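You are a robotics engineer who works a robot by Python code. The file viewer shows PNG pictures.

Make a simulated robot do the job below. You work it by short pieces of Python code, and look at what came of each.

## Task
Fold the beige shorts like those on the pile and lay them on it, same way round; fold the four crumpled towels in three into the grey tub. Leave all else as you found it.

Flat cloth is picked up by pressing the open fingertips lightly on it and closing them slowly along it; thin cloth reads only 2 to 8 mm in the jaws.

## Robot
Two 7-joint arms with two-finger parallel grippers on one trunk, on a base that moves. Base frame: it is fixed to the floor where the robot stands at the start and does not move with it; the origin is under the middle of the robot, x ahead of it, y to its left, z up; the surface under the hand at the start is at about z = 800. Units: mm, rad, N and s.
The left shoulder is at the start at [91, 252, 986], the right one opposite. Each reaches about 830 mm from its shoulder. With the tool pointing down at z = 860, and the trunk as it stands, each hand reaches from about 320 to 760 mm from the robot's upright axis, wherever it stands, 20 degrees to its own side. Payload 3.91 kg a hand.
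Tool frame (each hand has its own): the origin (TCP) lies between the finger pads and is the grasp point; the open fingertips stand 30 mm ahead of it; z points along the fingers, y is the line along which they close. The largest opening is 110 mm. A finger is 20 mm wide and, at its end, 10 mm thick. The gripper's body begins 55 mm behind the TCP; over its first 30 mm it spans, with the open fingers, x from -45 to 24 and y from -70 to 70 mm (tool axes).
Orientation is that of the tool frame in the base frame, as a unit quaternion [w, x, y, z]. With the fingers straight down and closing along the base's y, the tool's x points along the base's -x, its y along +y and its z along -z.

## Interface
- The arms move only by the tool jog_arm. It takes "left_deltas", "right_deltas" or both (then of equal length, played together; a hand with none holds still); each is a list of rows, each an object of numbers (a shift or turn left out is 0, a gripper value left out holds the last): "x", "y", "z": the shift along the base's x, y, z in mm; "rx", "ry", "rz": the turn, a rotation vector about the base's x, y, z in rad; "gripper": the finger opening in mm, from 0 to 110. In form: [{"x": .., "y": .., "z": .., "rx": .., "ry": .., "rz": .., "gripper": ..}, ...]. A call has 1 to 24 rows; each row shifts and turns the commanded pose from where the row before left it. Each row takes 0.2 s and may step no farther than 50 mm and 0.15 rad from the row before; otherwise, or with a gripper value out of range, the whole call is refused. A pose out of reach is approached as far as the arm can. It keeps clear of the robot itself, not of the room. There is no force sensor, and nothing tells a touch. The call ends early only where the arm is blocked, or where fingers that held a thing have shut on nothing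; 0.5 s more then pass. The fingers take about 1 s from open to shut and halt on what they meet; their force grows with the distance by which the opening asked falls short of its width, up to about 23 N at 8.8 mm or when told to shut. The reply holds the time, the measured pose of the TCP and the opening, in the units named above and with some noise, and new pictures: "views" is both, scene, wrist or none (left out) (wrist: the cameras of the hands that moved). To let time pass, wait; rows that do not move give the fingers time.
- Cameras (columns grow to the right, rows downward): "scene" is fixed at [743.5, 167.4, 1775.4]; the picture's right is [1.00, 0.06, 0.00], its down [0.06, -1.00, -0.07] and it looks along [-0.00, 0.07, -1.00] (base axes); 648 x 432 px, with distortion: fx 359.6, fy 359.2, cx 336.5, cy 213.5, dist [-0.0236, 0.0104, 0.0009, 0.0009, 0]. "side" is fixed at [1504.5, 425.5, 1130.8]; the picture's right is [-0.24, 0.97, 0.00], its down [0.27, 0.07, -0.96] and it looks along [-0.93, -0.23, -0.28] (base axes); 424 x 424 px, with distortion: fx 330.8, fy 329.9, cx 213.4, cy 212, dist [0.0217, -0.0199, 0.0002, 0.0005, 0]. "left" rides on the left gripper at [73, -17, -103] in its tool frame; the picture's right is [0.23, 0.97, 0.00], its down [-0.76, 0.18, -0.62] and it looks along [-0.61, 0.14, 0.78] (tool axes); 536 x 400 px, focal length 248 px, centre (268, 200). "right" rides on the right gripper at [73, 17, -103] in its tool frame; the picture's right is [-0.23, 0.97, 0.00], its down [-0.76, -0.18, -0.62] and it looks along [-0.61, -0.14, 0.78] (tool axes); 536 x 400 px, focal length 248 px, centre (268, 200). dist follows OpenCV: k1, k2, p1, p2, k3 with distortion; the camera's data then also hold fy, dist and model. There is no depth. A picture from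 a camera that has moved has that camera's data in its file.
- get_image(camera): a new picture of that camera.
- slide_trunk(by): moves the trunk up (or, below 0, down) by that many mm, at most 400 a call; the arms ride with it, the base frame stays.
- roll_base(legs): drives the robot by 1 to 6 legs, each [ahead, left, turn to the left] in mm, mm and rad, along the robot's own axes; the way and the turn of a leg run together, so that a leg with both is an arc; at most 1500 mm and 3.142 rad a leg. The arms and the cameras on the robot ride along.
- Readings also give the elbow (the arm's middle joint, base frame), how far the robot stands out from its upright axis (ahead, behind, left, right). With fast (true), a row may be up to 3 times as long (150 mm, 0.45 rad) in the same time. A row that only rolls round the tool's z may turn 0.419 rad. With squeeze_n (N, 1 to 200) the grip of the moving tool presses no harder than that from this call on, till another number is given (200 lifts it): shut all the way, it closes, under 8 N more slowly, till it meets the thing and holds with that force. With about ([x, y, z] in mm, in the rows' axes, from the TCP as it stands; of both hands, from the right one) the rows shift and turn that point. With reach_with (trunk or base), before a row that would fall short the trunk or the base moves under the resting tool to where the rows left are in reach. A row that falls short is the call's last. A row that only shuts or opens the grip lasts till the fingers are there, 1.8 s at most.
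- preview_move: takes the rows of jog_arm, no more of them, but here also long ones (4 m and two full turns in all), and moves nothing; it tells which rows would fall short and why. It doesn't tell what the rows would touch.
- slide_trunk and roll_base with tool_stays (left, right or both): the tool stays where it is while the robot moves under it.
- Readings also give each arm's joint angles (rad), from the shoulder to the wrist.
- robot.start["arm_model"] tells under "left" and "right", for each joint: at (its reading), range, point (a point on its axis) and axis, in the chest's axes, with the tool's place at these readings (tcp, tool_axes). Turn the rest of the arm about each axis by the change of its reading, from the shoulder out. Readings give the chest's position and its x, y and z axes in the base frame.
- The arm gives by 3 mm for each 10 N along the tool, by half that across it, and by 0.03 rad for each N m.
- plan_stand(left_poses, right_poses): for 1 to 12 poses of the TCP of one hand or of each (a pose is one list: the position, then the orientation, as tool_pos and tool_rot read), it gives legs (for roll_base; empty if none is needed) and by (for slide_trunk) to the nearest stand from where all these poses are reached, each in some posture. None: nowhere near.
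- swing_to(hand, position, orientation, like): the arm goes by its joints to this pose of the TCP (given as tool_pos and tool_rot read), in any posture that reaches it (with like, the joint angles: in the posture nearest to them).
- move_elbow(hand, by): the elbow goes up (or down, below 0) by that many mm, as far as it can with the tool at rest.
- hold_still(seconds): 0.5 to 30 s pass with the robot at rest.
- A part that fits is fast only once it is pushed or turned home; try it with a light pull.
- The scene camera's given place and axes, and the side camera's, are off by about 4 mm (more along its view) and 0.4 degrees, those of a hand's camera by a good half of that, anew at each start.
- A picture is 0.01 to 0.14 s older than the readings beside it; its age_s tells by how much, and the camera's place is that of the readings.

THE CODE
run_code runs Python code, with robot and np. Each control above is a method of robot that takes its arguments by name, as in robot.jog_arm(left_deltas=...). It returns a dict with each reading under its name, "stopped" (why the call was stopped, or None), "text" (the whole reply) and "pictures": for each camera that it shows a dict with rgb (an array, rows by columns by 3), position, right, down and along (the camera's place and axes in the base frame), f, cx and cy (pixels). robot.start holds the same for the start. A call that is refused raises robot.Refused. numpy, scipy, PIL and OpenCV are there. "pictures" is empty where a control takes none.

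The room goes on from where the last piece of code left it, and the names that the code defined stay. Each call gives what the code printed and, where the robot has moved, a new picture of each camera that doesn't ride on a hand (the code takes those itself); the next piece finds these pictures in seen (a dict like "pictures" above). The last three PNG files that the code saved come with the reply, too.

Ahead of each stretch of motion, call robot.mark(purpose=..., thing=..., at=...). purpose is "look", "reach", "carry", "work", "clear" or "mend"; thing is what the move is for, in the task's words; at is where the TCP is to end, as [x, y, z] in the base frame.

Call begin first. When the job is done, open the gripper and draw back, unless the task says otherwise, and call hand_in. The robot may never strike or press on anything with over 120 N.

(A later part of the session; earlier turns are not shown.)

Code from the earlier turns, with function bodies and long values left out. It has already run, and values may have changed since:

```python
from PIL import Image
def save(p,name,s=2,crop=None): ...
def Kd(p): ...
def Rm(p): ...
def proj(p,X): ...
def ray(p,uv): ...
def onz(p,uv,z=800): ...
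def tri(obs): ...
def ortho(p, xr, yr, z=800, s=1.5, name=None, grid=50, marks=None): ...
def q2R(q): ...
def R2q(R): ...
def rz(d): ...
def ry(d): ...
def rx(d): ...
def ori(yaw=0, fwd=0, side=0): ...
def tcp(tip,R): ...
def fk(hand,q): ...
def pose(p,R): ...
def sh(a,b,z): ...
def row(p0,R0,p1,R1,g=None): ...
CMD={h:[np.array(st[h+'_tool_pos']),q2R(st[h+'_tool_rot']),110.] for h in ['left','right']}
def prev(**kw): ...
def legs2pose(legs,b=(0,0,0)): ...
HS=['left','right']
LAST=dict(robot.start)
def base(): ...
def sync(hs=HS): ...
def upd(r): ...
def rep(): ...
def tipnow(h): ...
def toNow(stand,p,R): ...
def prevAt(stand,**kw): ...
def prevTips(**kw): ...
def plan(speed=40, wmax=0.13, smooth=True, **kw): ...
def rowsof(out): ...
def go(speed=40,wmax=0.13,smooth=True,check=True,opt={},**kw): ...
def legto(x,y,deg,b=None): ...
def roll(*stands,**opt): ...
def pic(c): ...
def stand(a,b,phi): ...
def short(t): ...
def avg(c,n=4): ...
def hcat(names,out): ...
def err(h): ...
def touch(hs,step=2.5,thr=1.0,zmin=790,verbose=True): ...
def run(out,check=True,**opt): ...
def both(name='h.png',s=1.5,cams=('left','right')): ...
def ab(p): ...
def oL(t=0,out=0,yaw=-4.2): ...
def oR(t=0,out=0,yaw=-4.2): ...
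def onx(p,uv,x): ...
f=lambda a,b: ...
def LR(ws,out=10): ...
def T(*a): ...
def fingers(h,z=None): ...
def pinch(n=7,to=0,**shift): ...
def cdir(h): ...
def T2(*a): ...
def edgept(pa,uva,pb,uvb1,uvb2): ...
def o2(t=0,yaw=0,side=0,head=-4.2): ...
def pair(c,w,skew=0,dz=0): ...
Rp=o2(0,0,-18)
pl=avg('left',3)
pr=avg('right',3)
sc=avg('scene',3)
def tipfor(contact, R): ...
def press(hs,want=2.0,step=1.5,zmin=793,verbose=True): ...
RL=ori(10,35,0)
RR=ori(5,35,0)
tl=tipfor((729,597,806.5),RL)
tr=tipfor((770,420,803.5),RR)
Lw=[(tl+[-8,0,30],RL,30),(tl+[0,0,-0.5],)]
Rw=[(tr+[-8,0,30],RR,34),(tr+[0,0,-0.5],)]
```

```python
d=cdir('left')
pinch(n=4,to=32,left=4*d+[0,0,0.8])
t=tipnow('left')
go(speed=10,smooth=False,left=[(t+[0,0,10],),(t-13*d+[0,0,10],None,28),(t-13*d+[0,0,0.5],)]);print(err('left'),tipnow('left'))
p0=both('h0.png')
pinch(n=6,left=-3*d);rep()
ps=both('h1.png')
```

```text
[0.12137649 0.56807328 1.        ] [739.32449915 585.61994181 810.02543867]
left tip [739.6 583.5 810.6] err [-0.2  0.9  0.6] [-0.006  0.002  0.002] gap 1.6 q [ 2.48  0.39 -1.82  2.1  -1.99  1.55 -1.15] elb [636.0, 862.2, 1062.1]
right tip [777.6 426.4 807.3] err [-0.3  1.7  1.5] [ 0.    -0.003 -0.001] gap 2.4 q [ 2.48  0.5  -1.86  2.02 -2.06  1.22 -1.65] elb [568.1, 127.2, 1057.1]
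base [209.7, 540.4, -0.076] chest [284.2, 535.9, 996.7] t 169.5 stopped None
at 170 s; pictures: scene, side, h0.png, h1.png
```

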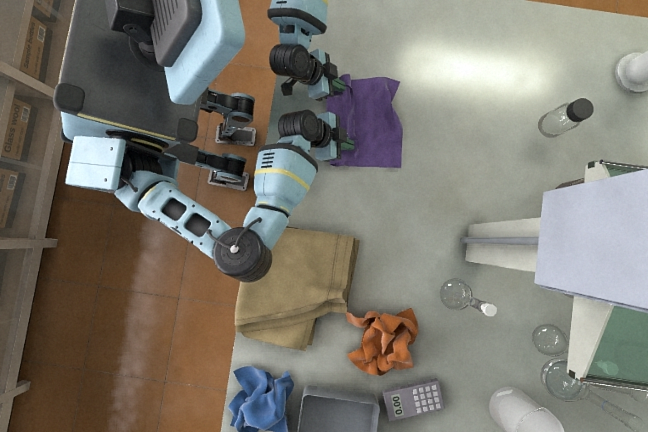

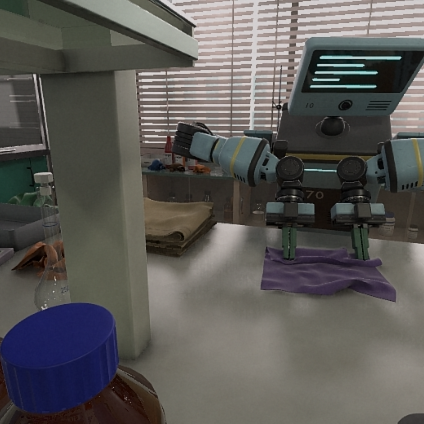

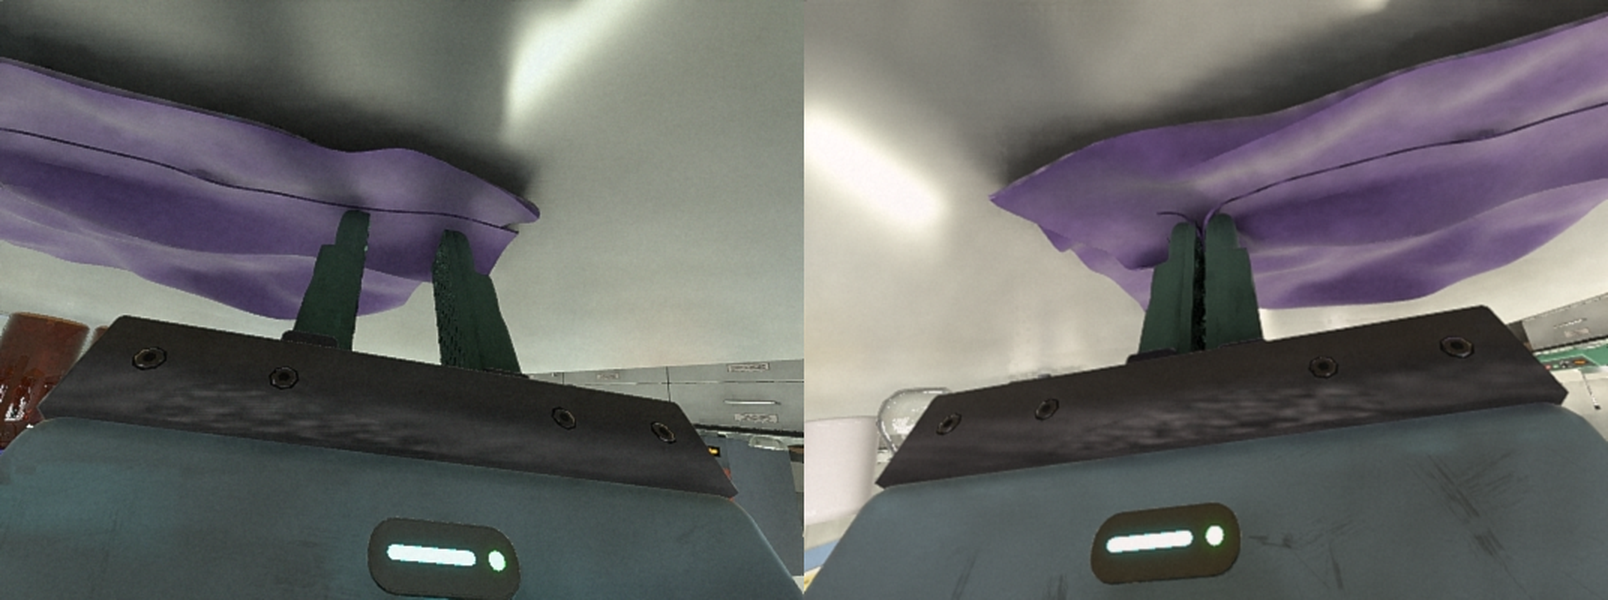

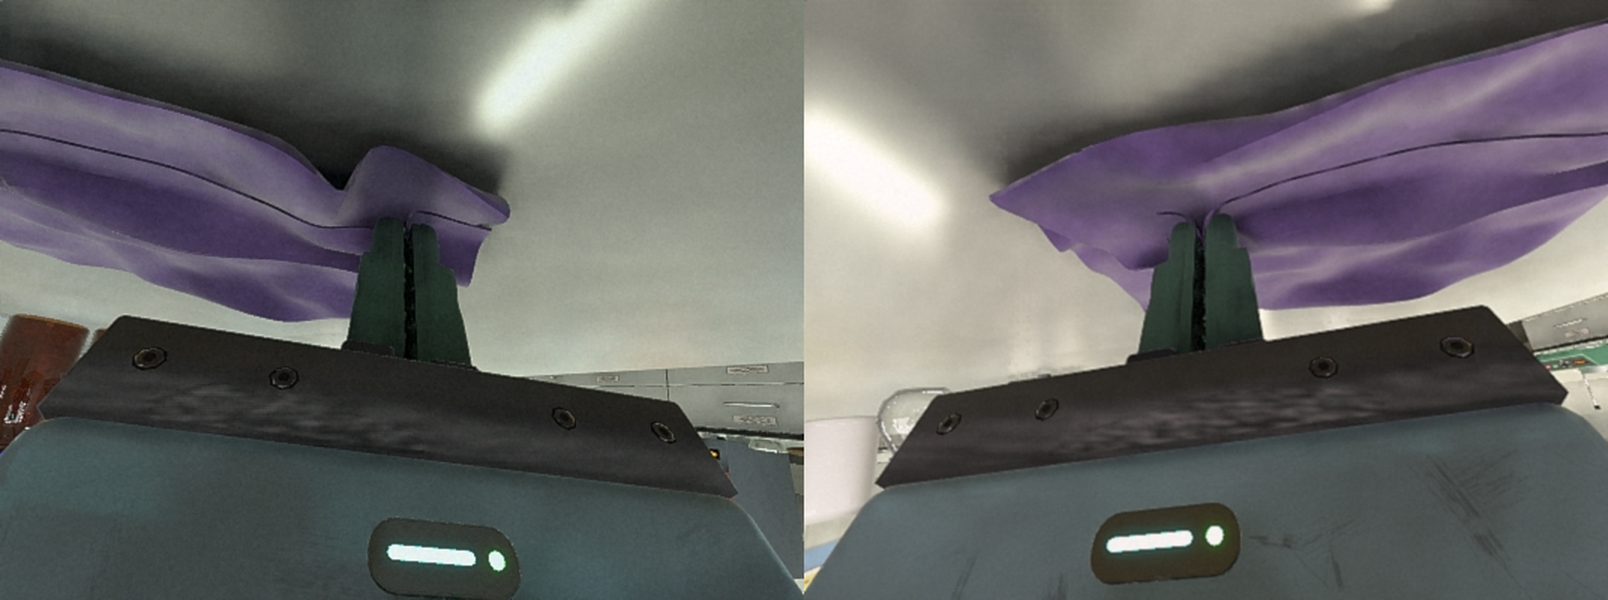

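```python
robot.mark(purpose='work',thing='purple towel: fold the near third',at=[790,572,850])
Lw=[((728,581,845),ori(6,30,0)),((688,574,892),ori(2,15,0))]
Rw=[((750,422,845),ori(4,30,0)),((694,412,892),ori(2,15,0))]
go(speed=15,left=Lw,right=Rw);rep()
sd=avg('side',2);sc=avg('scene',3);ps=both('h1.png')
ortho(sc,(620,980),(300,720),803,2.4,'o.png');save(sd,'b.png',4,(230,180,424,360))
```

```text
left tip [688.6 574.1 891.8] err [ 0.6  0.1 -0.2] [-0.    -0.001 -0.001] gap 1.6 q [ 2.58  0.45 -1.6   2.   -1.47  1.58 -1.48] elb [619.8, 881.0, 1098.0]
right tip [693.7 413.1 891.5] err [-0.2  1.2 -0.5] [-0.     0.001 -0.003] gap 2.4 q [ 2.64  0.54 -1.69  2.   -1.44  1.46 -1.8 ] elb [544.0, 117.1, 1110.2]
base [209.7, 540.4, -0.076] chest [284.5, 536.0, 997.6] t 171.6 stopped None
at 172 s; pictures: scene, side, h1.png, o.png, b.png
```

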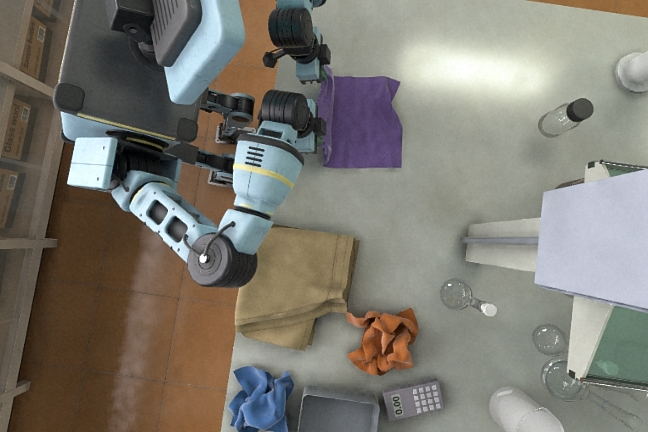

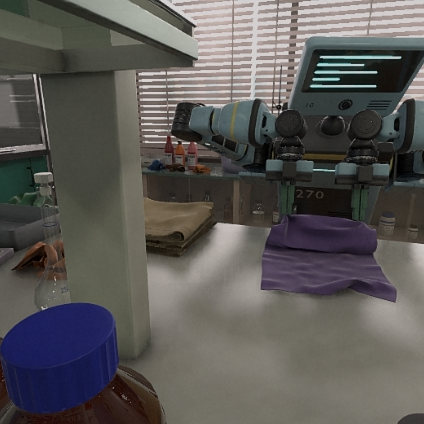

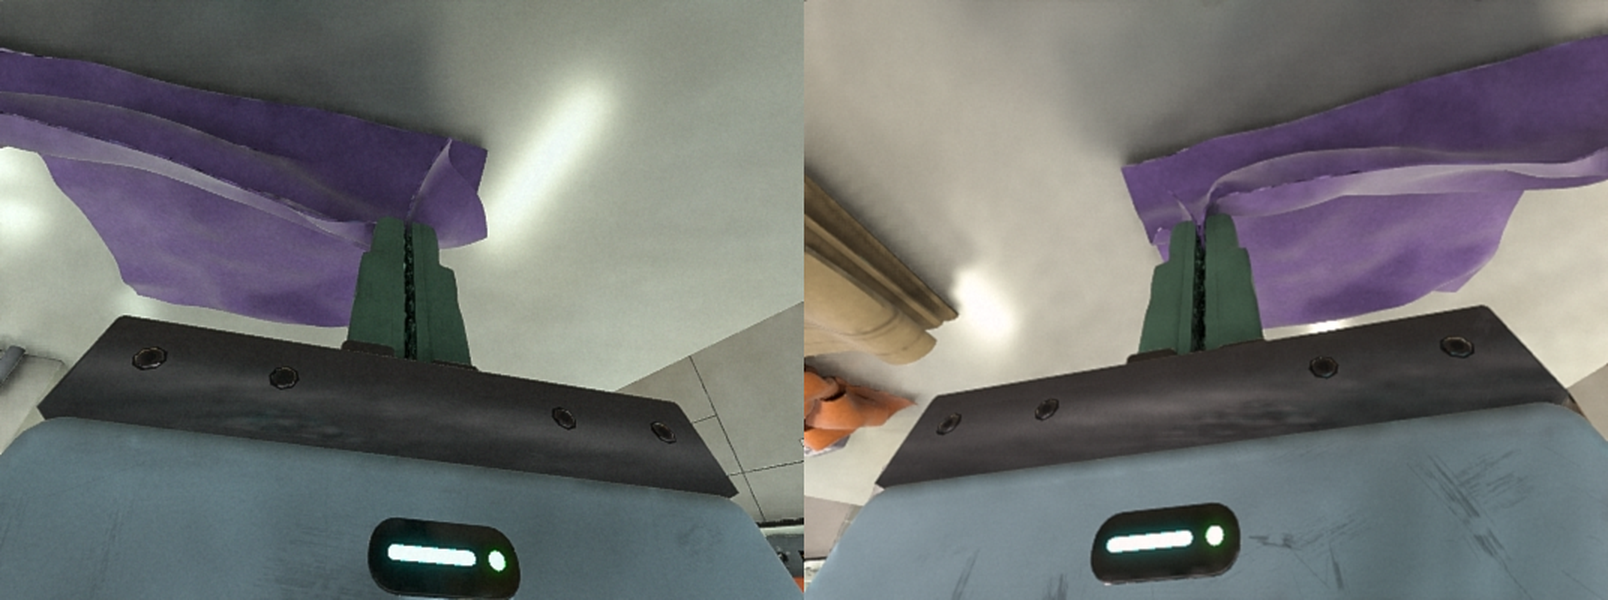

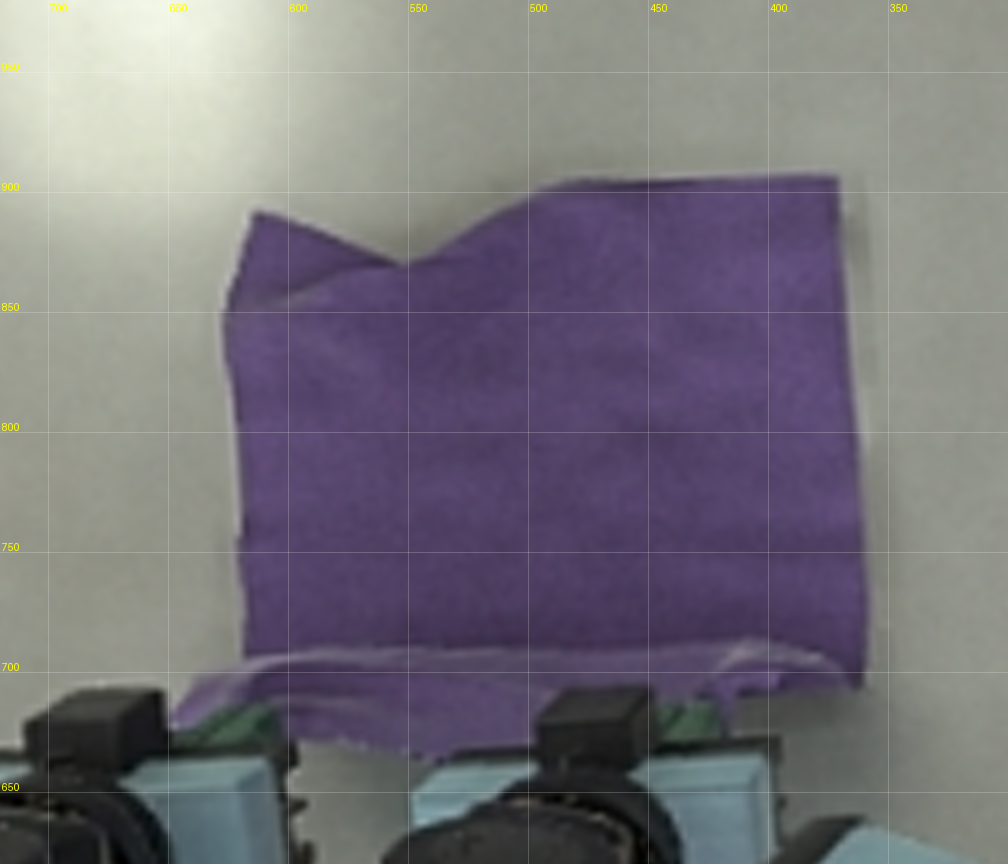

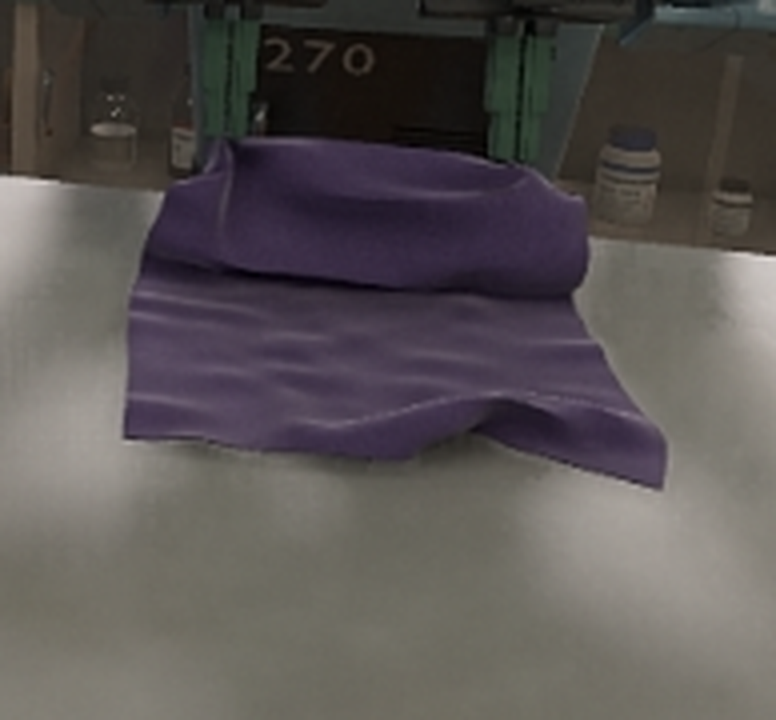

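```python
Lw=[((725,575,888),ori(2,-8,-3)),((765,576,862),ori(2,-28,-5)),((783,577,832),ori(2,-42,-5))]
Rw=[((731,414,888),ori(2,-8,3)),((771,415,862),ori(2,-28,5)),((789,416,832),ori(2,-42,5))]
print(prevTips(left=Lw,right=Rw))
go(speed=15,left=Lw,right=Rw);rep()
sd=avg('side',2);sc=avg('scene',3);ps=both('h1.png')
ortho(sc,(620,980),(300,720),803,2.4,'o.png');save(sd,'b.png',4,(230,180,424,360))
```

```text
left hand would fall short: row 3 (row 3: joint 6 at its end (1 is at the shoulder); short by 5.0 mm and 0.035 rad; the last pose is in reach with the trunk moved by -50.0 mm; with reach_with the robot looks for a place from which the rows are in reach)
right hand would fall short: row 3 (row 3: joint 6 at its end (1 is at the shoulder); short by 25.0 mm and 0.14 rad; no clear posture reaches the last pose from here; it does with the base 100.0 mm ahead and 0.0 to the left; it does with the tool turned by [0.279, -0.332, -0.279] rad about the base axes; with reach_with the robot looks for a place from which the rows are in reach)
Traceback (most recent call last):
  File "code71", line 5, in <module>
    go(speed=15,left=Lw,right=Rw);rep()
    ~~^^^^^^^^^^^^^^^^^^^^^^^^^^^
  File "code7", line 79, in go
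    return run(plan(speed,wmax,smooth,**kw),check,**opt)
  File "code14", line 10, in run
    if 'every row is in reach' not in t: raise RuntimeError('PREVIEW rows %d-%d of %d: '%(a,b,N)+t)
                                         ^^^^^^^^^^^^^^^^^^^^^^^^^^^^^^^^^^^^^^^^^^^^^^^^^^^^^^^^^^
RuntimeError: PREVIEW rows 0-10 of 10: left hand would fall short: row 10 (row 10: joint 6 at its end (1 is at the shoulder); short by 4.0 mm and 0.017 rad; the last pose is in reach with the trunk moved by -50.0 mm; with reach_with the robot looks for a place from which the rows are in reach)
right hand would fall short: row 9, 10 (row 9: joint 3, 6 at its end (1 is at the shoulder); short by 6.0 mm and 0.035 rad; no clear posture reaches the last pose from here; it does with the base 100.0 mm ahead and 0.0 to the left; it does with the tool turned by [0.279, -0.332, -0.279] rad about the base axes; with reach_with the robot looks for a place from which the rows are in reach)
at 172 s; pictures: scene, side
```

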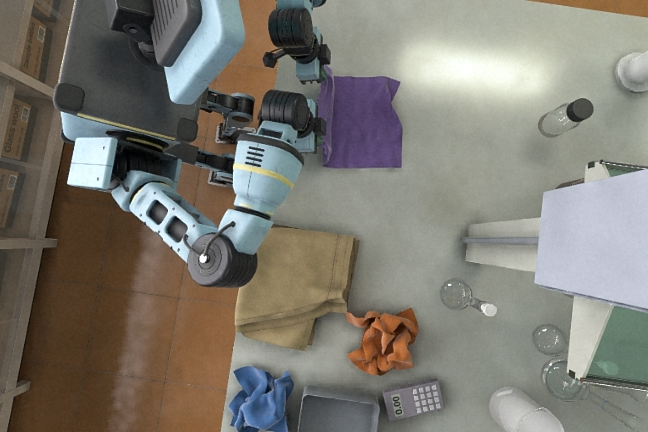

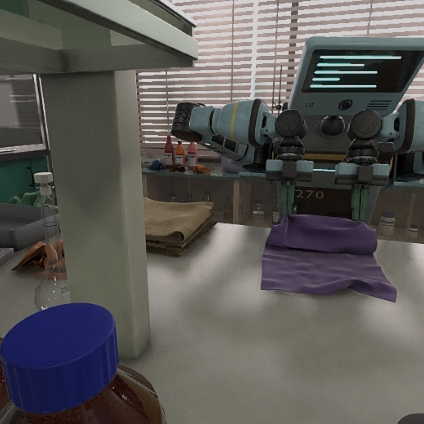

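```python
for t_,s in [(-36,5),(-36,15),(-42,15),(-42,25),(-50,25),(-50,35),(-58,35)]:
    Lw=[((725,575,888),o2(-8,0,-s/3,2)),((765,576,862),o2(t_*.66,0,-s*.7,2)),((783,577,830),o2(t_,0,-s,2))]
    Rw=[((731,414,888),o2(-8,0,s/3,2)),((771,415,862),o2(t_*.66,0,s*.7,2)),((789,416,830),o2(t_,0,s,2))]
    print(t_,s,short(prevTips(left=Lw,right=Rw)))
```

```text
-36 5 right hand would fall short: row 3 (row 3: joint 6 at its end (1 is at the shoulder); short by 8.0 mm and 0.03
-36 15 OK
-42 15 right hand would fall short: row 3 (row 3: joint 6 at its end (1 is at the shoulder); short by 18.0 mm and 0.1
-42 25 right hand would fall short: row 3 (row 3: joint 6 at its end (1 is at the shoulder); short by 6.0 mm and 0.03
-50 25 right hand would fall short: row 3 (row 3: joint 6 at its end (1 is at the shoulder); short by 26.0 mm and 0.1
-50 35 right hand would fall short: row 3 (row 3: joint 6 at its end (1 is at the shoulder); short by 12.0 mm and 0.0
-58 35 right hand would fall short: row 3 (row 3: joint 6 at its end (1 is at the shoulder); short by 30.0 mm and 0.2
at 172 s; pictures: scene, side
```

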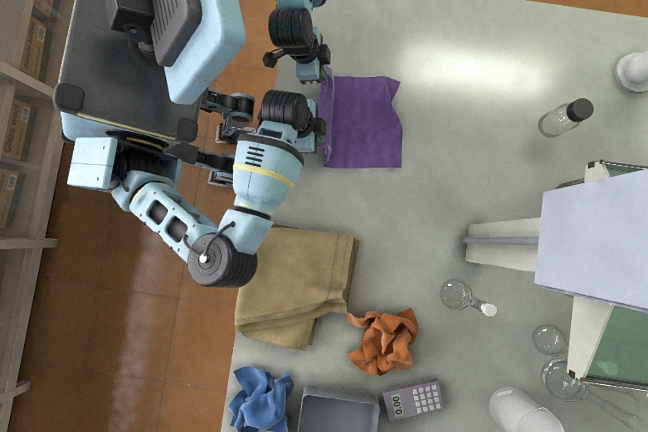

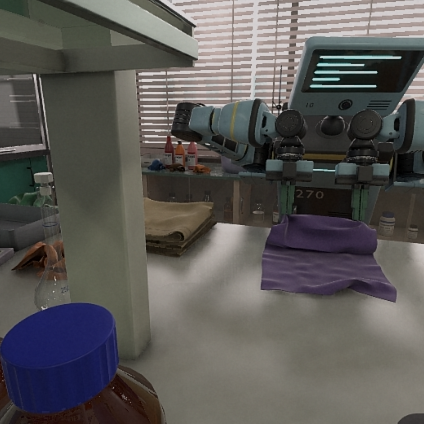

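```python
t_,s=-36,15
Lw=[((725,575,888),o2(-8,0,-s/3,2)),((765,576,862),o2(t_*.66,0,-s*.7,2)),((783,577,830),o2(t_,0,-s,2))]
Rw=[((731,414,888),o2(-8,0,s/3,2)),((771,415,862),o2(t_*.66,0,s*.7,2)),((789,416,830),o2(t_,0,s,2))]
go(speed=15,left=Lw,right=Rw);rep()
sd=avg('side',2);sc=avg('scene',3);ps=both('h1.png')
ortho(sc,(620,980),(300,720),803,2.4,'o.png');save(sd,'b.png',4,(230,180,424,360))
```

```text
left tip [783.4 577.3 829.8] err [ 0.3  0.2 -0.1] [ 0.001 -0.002  0.   ] gap 1.6 q [ 2.21  0.25 -1.5   0.88 -0.97  1.86 -2.2 ] elb [653.0, 814.0, 987.0]
right tip [788.5 417.2 830.7] err [-0.5  1.4  0.8] [-0.005  0.001  0.002] gap 2.4 q [ 2.32 -0.04 -2.06  0.38 -0.61  2.01 -2.7 ] elb [614.2, 299.0, 1009.0]
base [209.7, 540.4, -0.076] chest [284.3, 536.0, 997.6] t 174.5 stopped None
at 175 s; pictures: scene, side, h1.png, o.png, b.png
```

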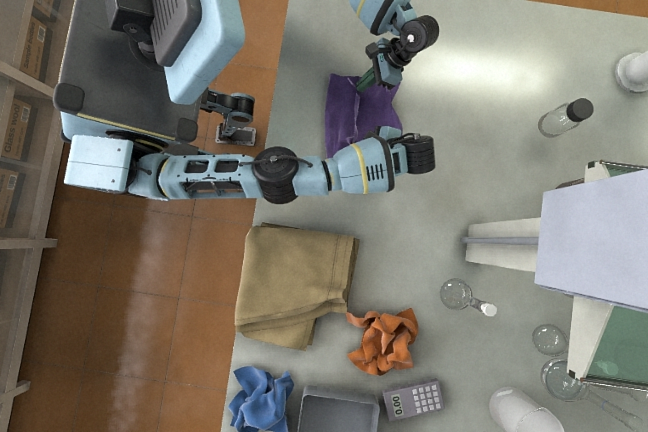

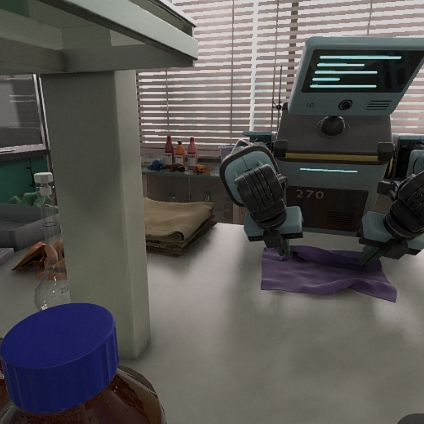

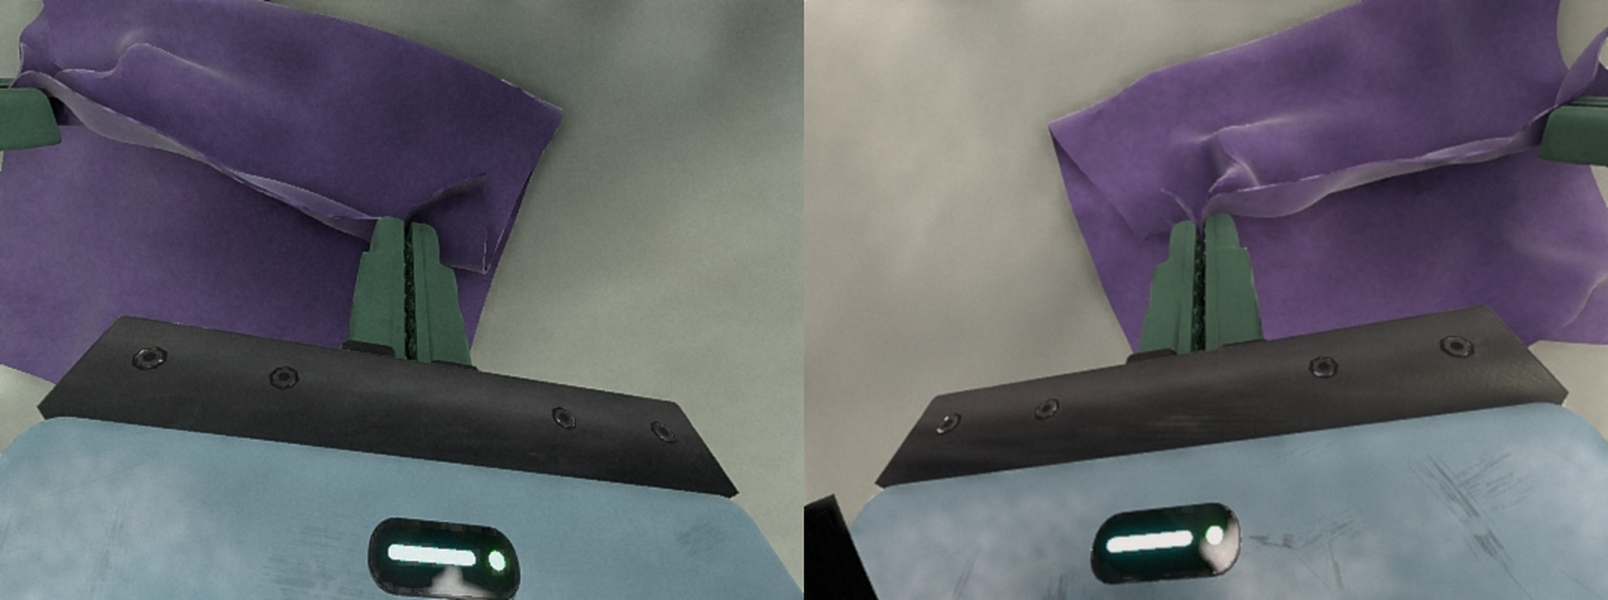

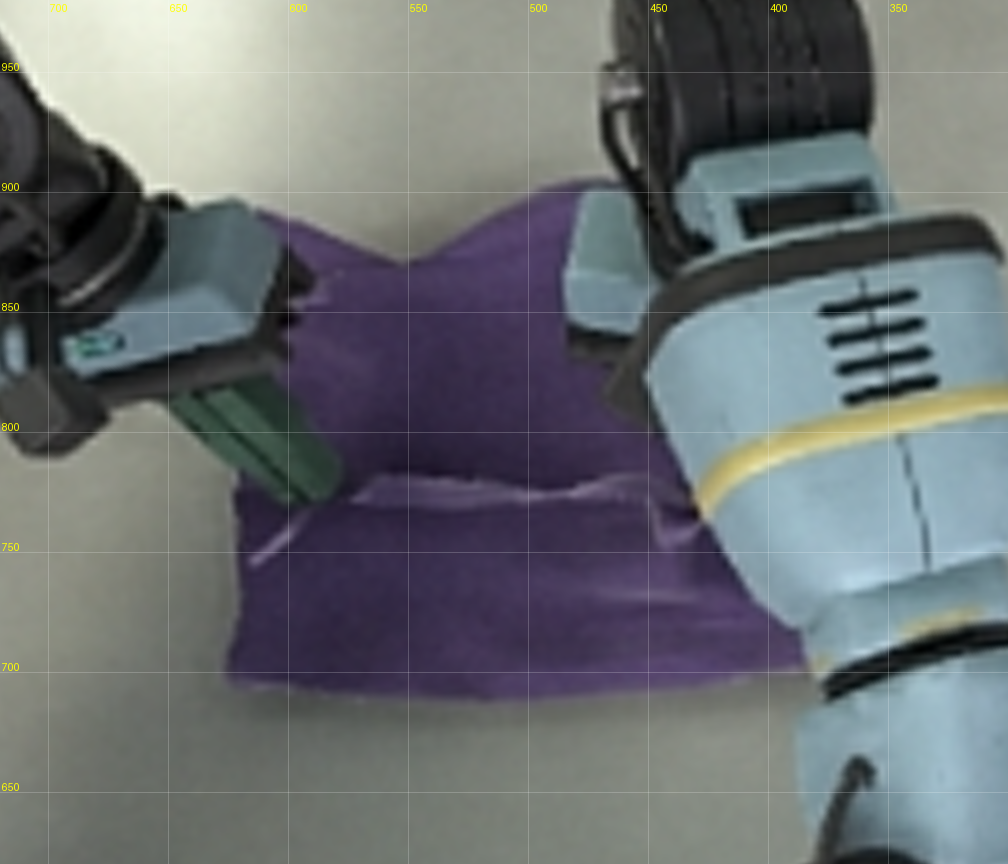

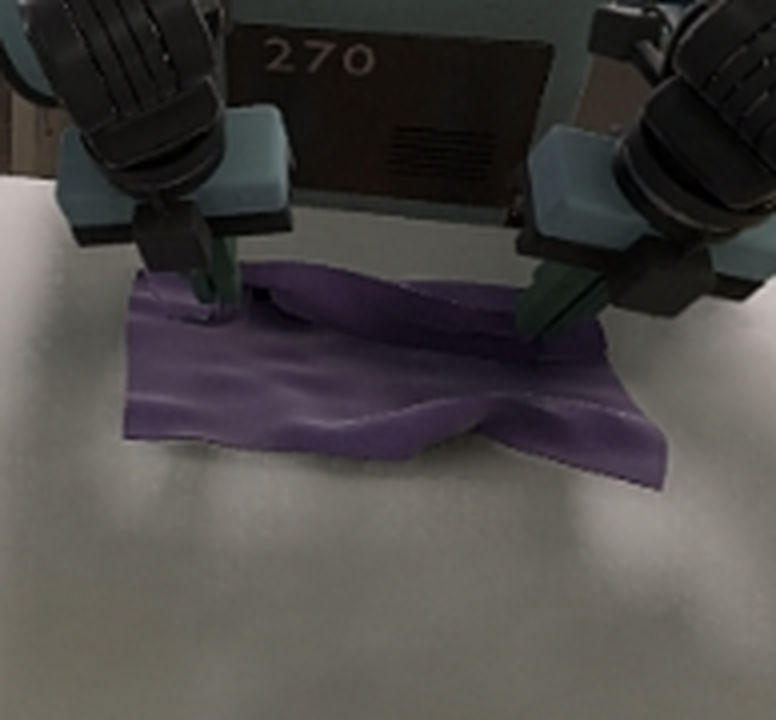

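```python
go(speed=8,left=[((796,578,826),o2(-34,0,-15,2))],right=[((800,415,826),o2(-29,0,15,2))])
robot.mark(purpose='clear',thing='purple towel',at=[790,590,890])
go(speed=[3,20],left=[((799,579,828),None,26),((790,590,868),o2(-12,0,-5,2),34)],right=[((801,413,828),None,26),((790,400,868),o2(-12,0,5,2),34)]);rep()
sd=avg('side',2);sc=avg('scene',3);ps=both('h1.png')
ortho(sc,(620,980),(300,720),803,2.4,'o.png');save(sd,'b.png',4,(230,180,424,360))
```

```text
left tip [790.6 590.6 867.5] err [ 0.6  0.8 -0.5] [-0.005  0.001  0.005] gap 34.8 q [ 2.4   0.36 -1.59  1.26 -1.19  1.7  -2.08] elb [641.8, 850.0, 1046.0]
right tip [790.  401.1 868.6] err [-0.   1.1  0.6] [-0.001 -0.    -0.001] gap 34.8 q [ 2.63  0.23 -2.06  1.14 -0.84  1.55 -2.5 ] elb [582.8, 210.0, 1111.0]
base [209.7, 540.4, -0.076] chest [284.1, 536.0, 998.6] t 177.2 stopped None
at 177 s; pictures: scene, side, h1.png, o.png, b.png
```

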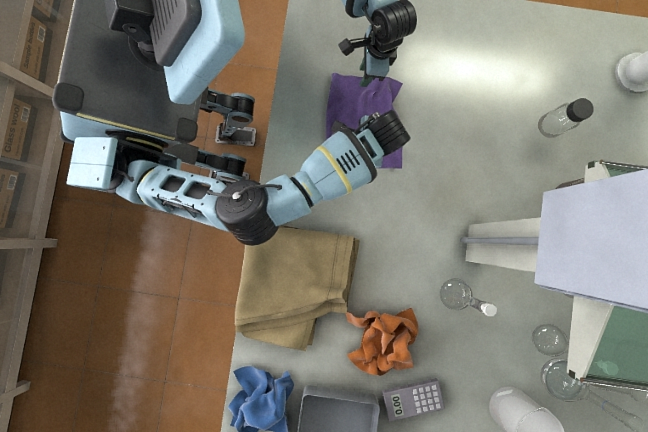

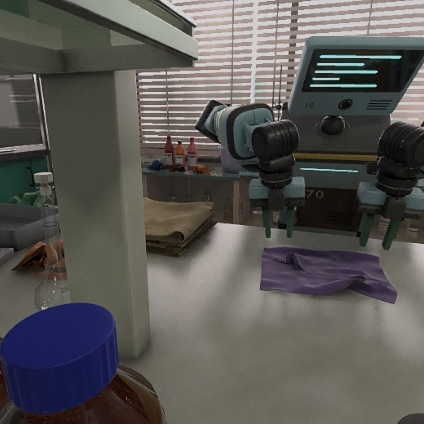

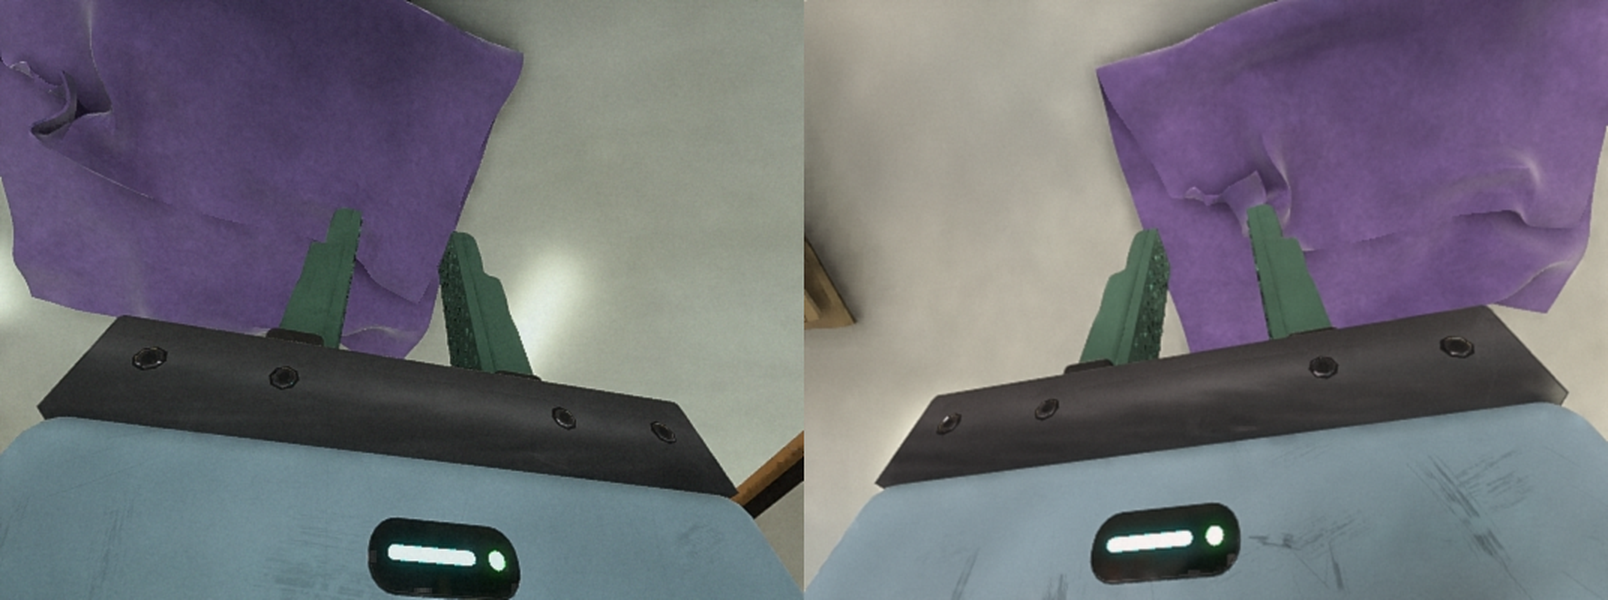

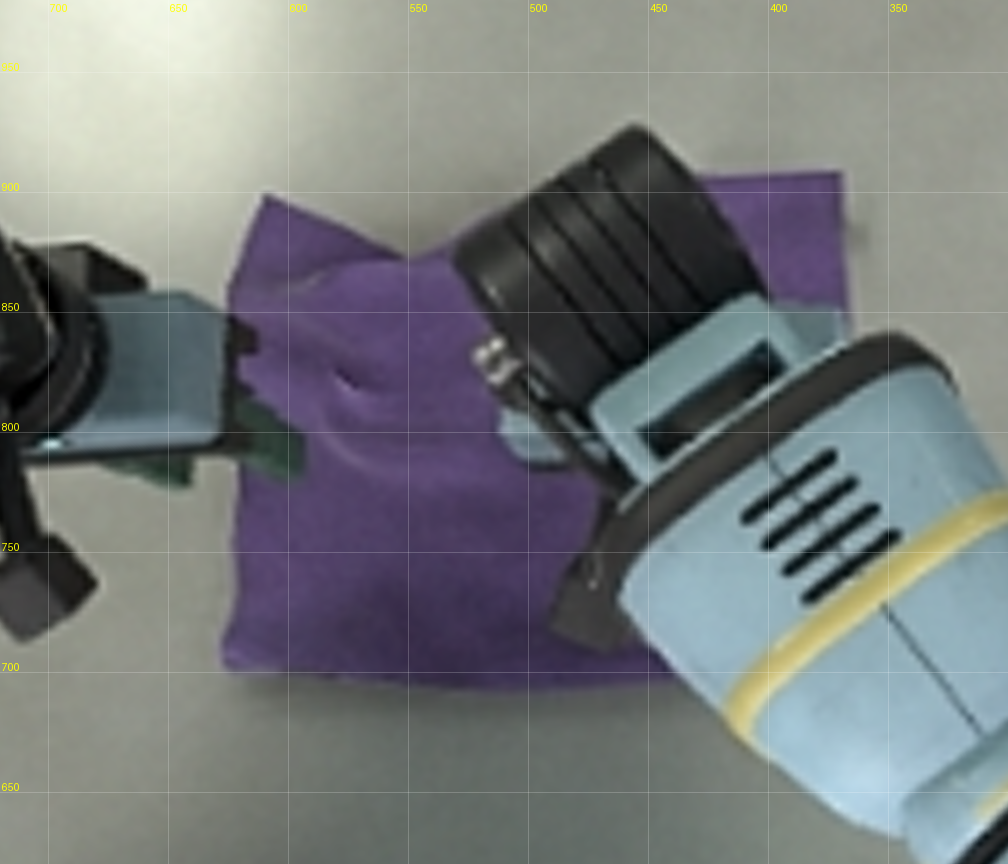

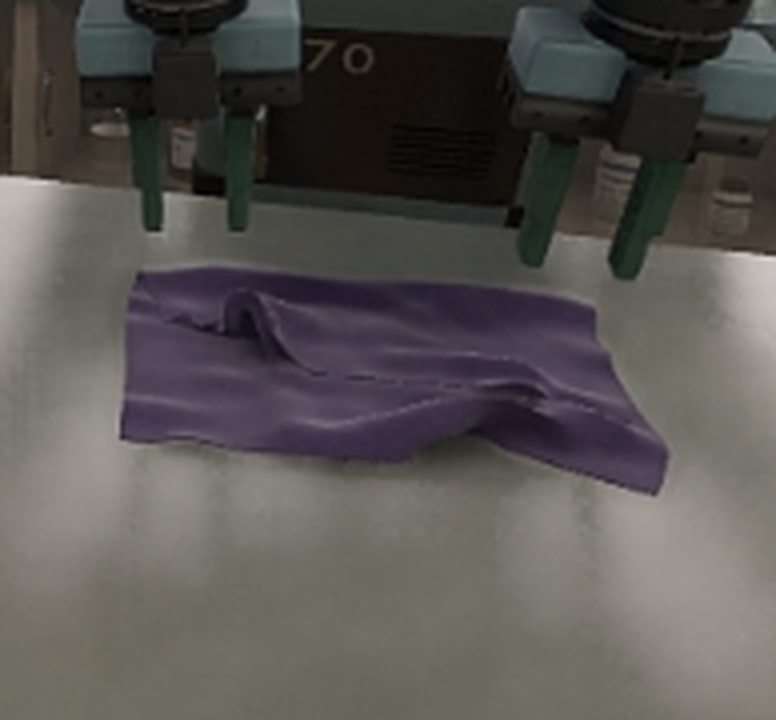

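```python
pl=avg('left',3);pr=avg('right',3)
ortho(pl,(660,940),(340,660),804,2.6,'o1.png',grid=20);ortho(pr,(660,940),(340,660),801,2.6,'o2.png',grid=20)
for n in ['o1.png','o2.png']:
    a=np.array(Image.open(n)).astype(float);Image.fromarray(np.clip((a-30)*1.7,0,255).astype(np.uint8)).save(n)
hcat(['o1.png','o2.png'],'o.png')
```

```text
at 177 s; pictures: o.png
```

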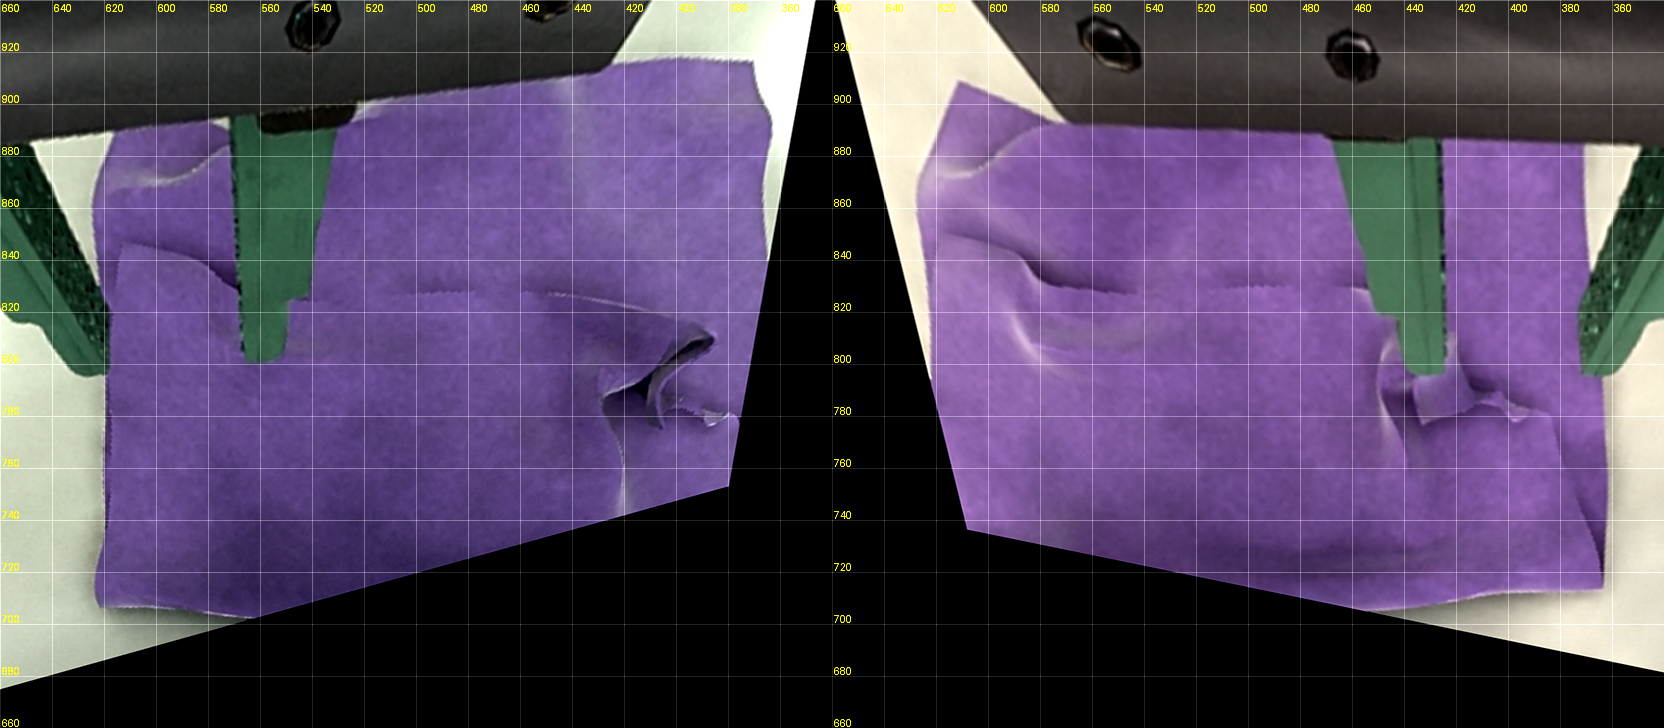

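```python
robot.mark(purpose='mend',thing='purple towel: far corners, to hang it out again',at=[888,606,832])
Lw=[((885,606,850),oL(0,0,-18),24)];Rw=[((897,383,850),oR(0,0,2),24)]
print(prevTips(left=Lw+[((876,606,800),oL(0,0,-18))],right=Rw+[((900,383,797),oR(0,0,2))]))
go(speed=40,wmax=0.145,left=Lw,right=Rw);rep()
def cornerview(pl,pr,cl,cr,zl=802.5,zr=799.5,r=60,s=6,name='o.png'):
    ortho(pl,(cl[0]-r,cl[0]+r),(cl[1]-r,cl[1]+r),zl,s,'o1.png',grid=10,marks=fingers('left'))
    ortho(pr,(cr[0]-r,cr[0]+r),(cr[1]-r,cr[1]+r),zr,s,'o2.png',grid=10,marks=fingers('right'));hcat(['o1.png','o2.png'],name)
pl=avg('left',2);pr=avg('right',2);cornerview(pl,pr,(890,590),(900,390))
```

```text
every row is in reach
left tip [885.7 606.4 849.6] err [ 0.6  0.4 -0.4] [-0.    -0.003  0.003] gap 23.6 q [ 2.42  0.21 -1.75  0.93 -1.32  1.59 -1.1 ] elb [646.2, 801.0, 1054.8]
right tip [896.8 384.  850.6] err [-0.3  1.   0.6] [-0.001 -0.004 -0.001] gap 24.0 q [ 2.51 -0.   -2.2   0.61 -0.89  1.5  -1.2 ] elb [604.3, 284.0, 1073.0]
base [209.7, 540.4, -0.076] chest [284.0, 535.9, 1000.6] t 180.2 stopped None
at 180 s; pictures: scene, side, o.png
```

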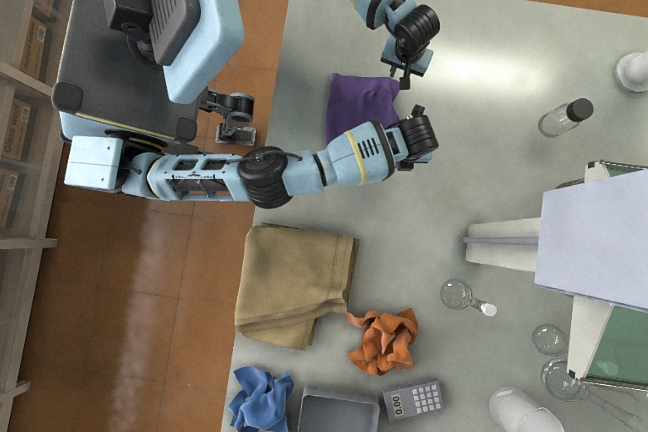

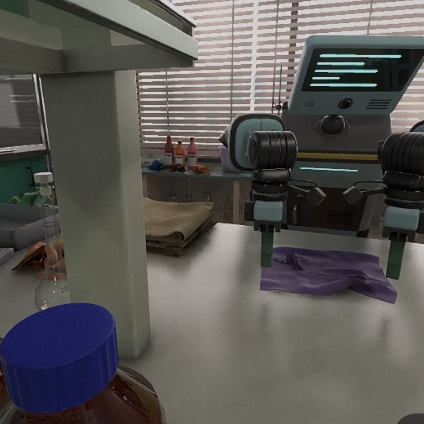

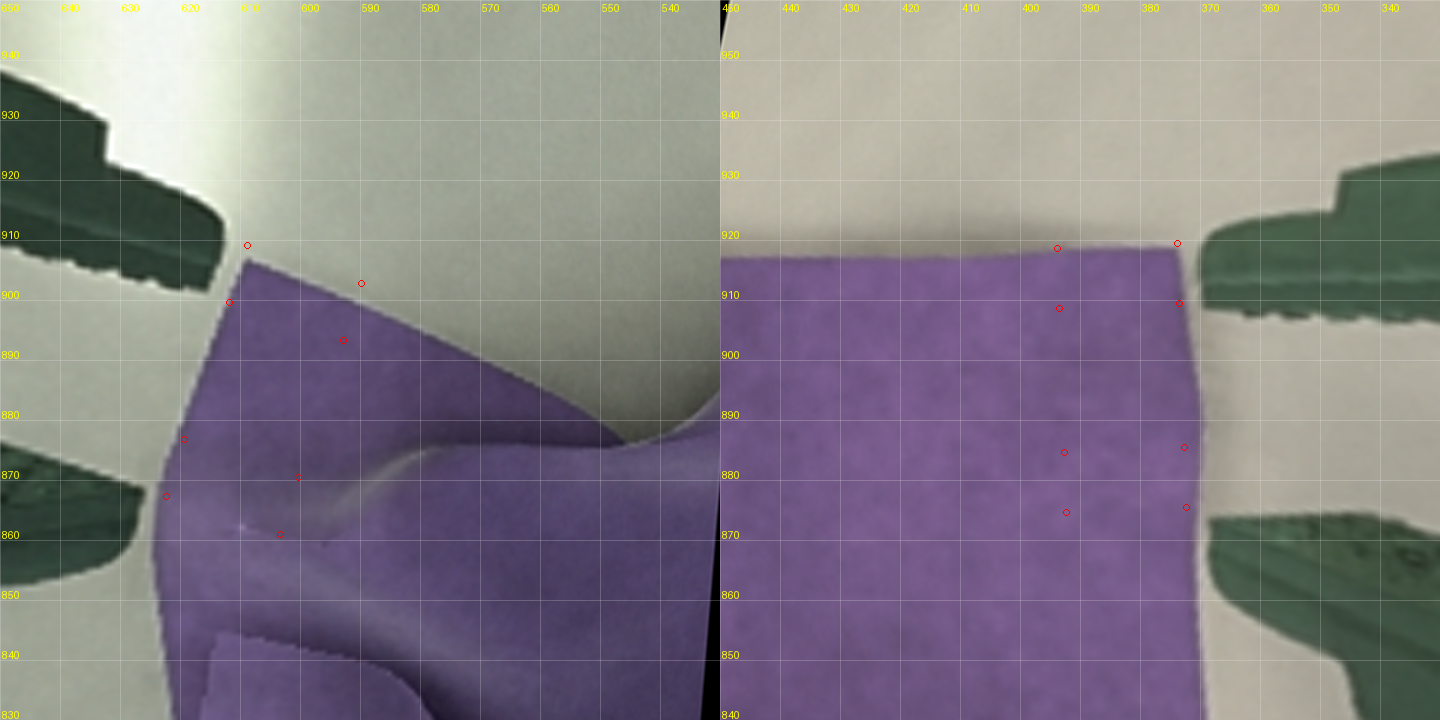

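```python
def pinch(n=6,to=0,**shift):
    out={}
    for h,d in shift.items():
        p,R,g=CMD[h];d=np.array(d,float)
        out[h]=[(p+d*i/n,R,g+(to-g)*i/n) for i in range(1,n+1)]
    r=run(out,check=False)
    if to==0:
        for _ in range(2):
            g0=[LAST[h+'_finger_gap'] for h in shift]
            if max(g0)<3.5 and min(g0)>=0: break
            upd(robot.hold_still(seconds=0.5))
            if max(abs(a-LAST[h+'_finger_gap']) for a,h in zip(g0,shift))<0.5: break
    return r
go(speed=[22,9],left=[((886,604,812),),((886,604,801),)],right=[((900,384,809),),((900,384,798),)]);print(err('left'),err('right'))
press(HS)
dl=cdir('left');dl=dl*np.sign(dl[0]);dr=cdir('right');dr=dr*np.sign(dr[0])
pinch(n=6,left=-9*dl,right=-9*dr);rep()
ps=both('h1.png')
```

```text
[0.4 0.2 1.3] [-0.4  1.2  3.7]
{'left': (800.3, 1.8), 'right': (798.0, 3.7)}
left tip [878.2 607.3 802.4] err [0.6 0.6 2.1] [-0.004 -0.005  0.003] gap 9.6 q [ 2.36  0.25 -1.77  1.02 -1.36  1.51 -1.05] elb [649.0, 815.1, 1033.0]
right tip [891.8 384.7 801.7] err [0.6 0.9 3.7] [ 0.003 -0.006 -0.004] gap 0.0 q [ 2.47  0.04 -2.2   0.73 -0.92  1.38 -1.14] elb [607.1, 268.9, 1059.1]
base [209.7, 540.4, -0.076] chest [283.2, 536.1, 1000.3] t 183.8 stopped None
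at 184 s; pictures: scene, side, h1.png
```

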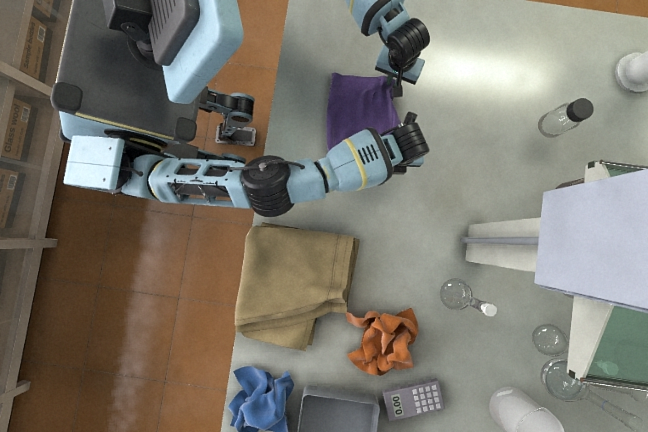

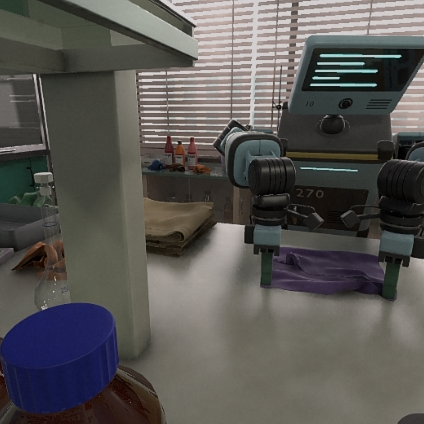

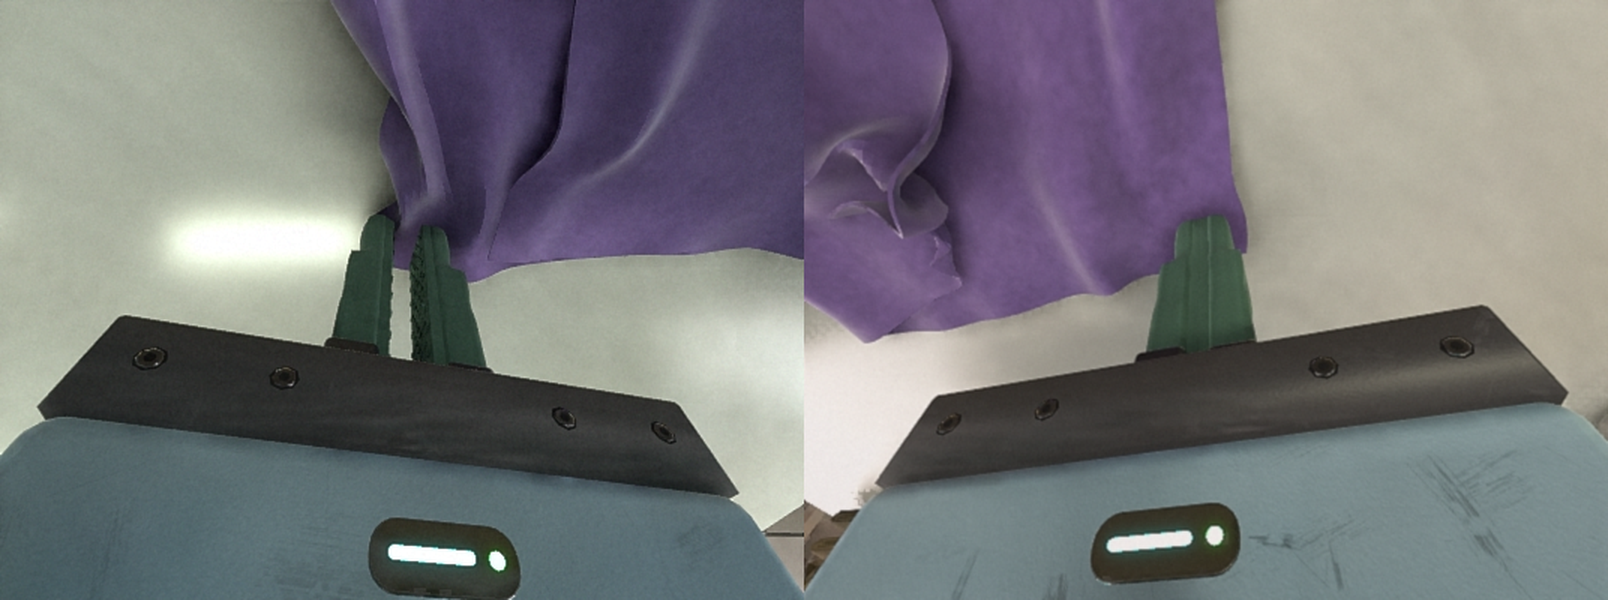

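```python
tl=tipnow('left');tr=tipnow('right')
go(speed=[5,10],smooth=False,left=[(tl+7*dl+[0,0,2],None,22),(tl+0*dl+[0,0,14],None,40)],right=[(tr+[0,0,8],None,0),(tr-18*dr+[0,0,16],None,40)])
upd(robot.hold_still(seconds=0.5))
pl=avg('left',2);pr=avg('right',2);cornerview(pl,pr,(880,590),(880,390),zr=801);rep()
```

```text
left tip [878.5 607.6 814. ] err [ 1.   0.9 -0.3] [-0.003 -0.002  0.   ] gap 40.4 q [ 2.38  0.25 -1.76  1.02 -1.35  1.53 -1.06] elb [648.1, 813.9, 1038.9]
right tip [873.  383.5 814.3] err [0.1 0.4 0.3] [-0.     0.003 -0.004] gap 40.0 q [ 2.54  0.11 -2.2   0.9  -0.93  1.36 -1.06] elb [599.9, 248.0, 1080.9]
base [209.7, 540.4, -0.076] chest [283.9, 536.0, 1000.3] t 185.6 stopped None
at 186 s; pictures: scene, side, o.png
```

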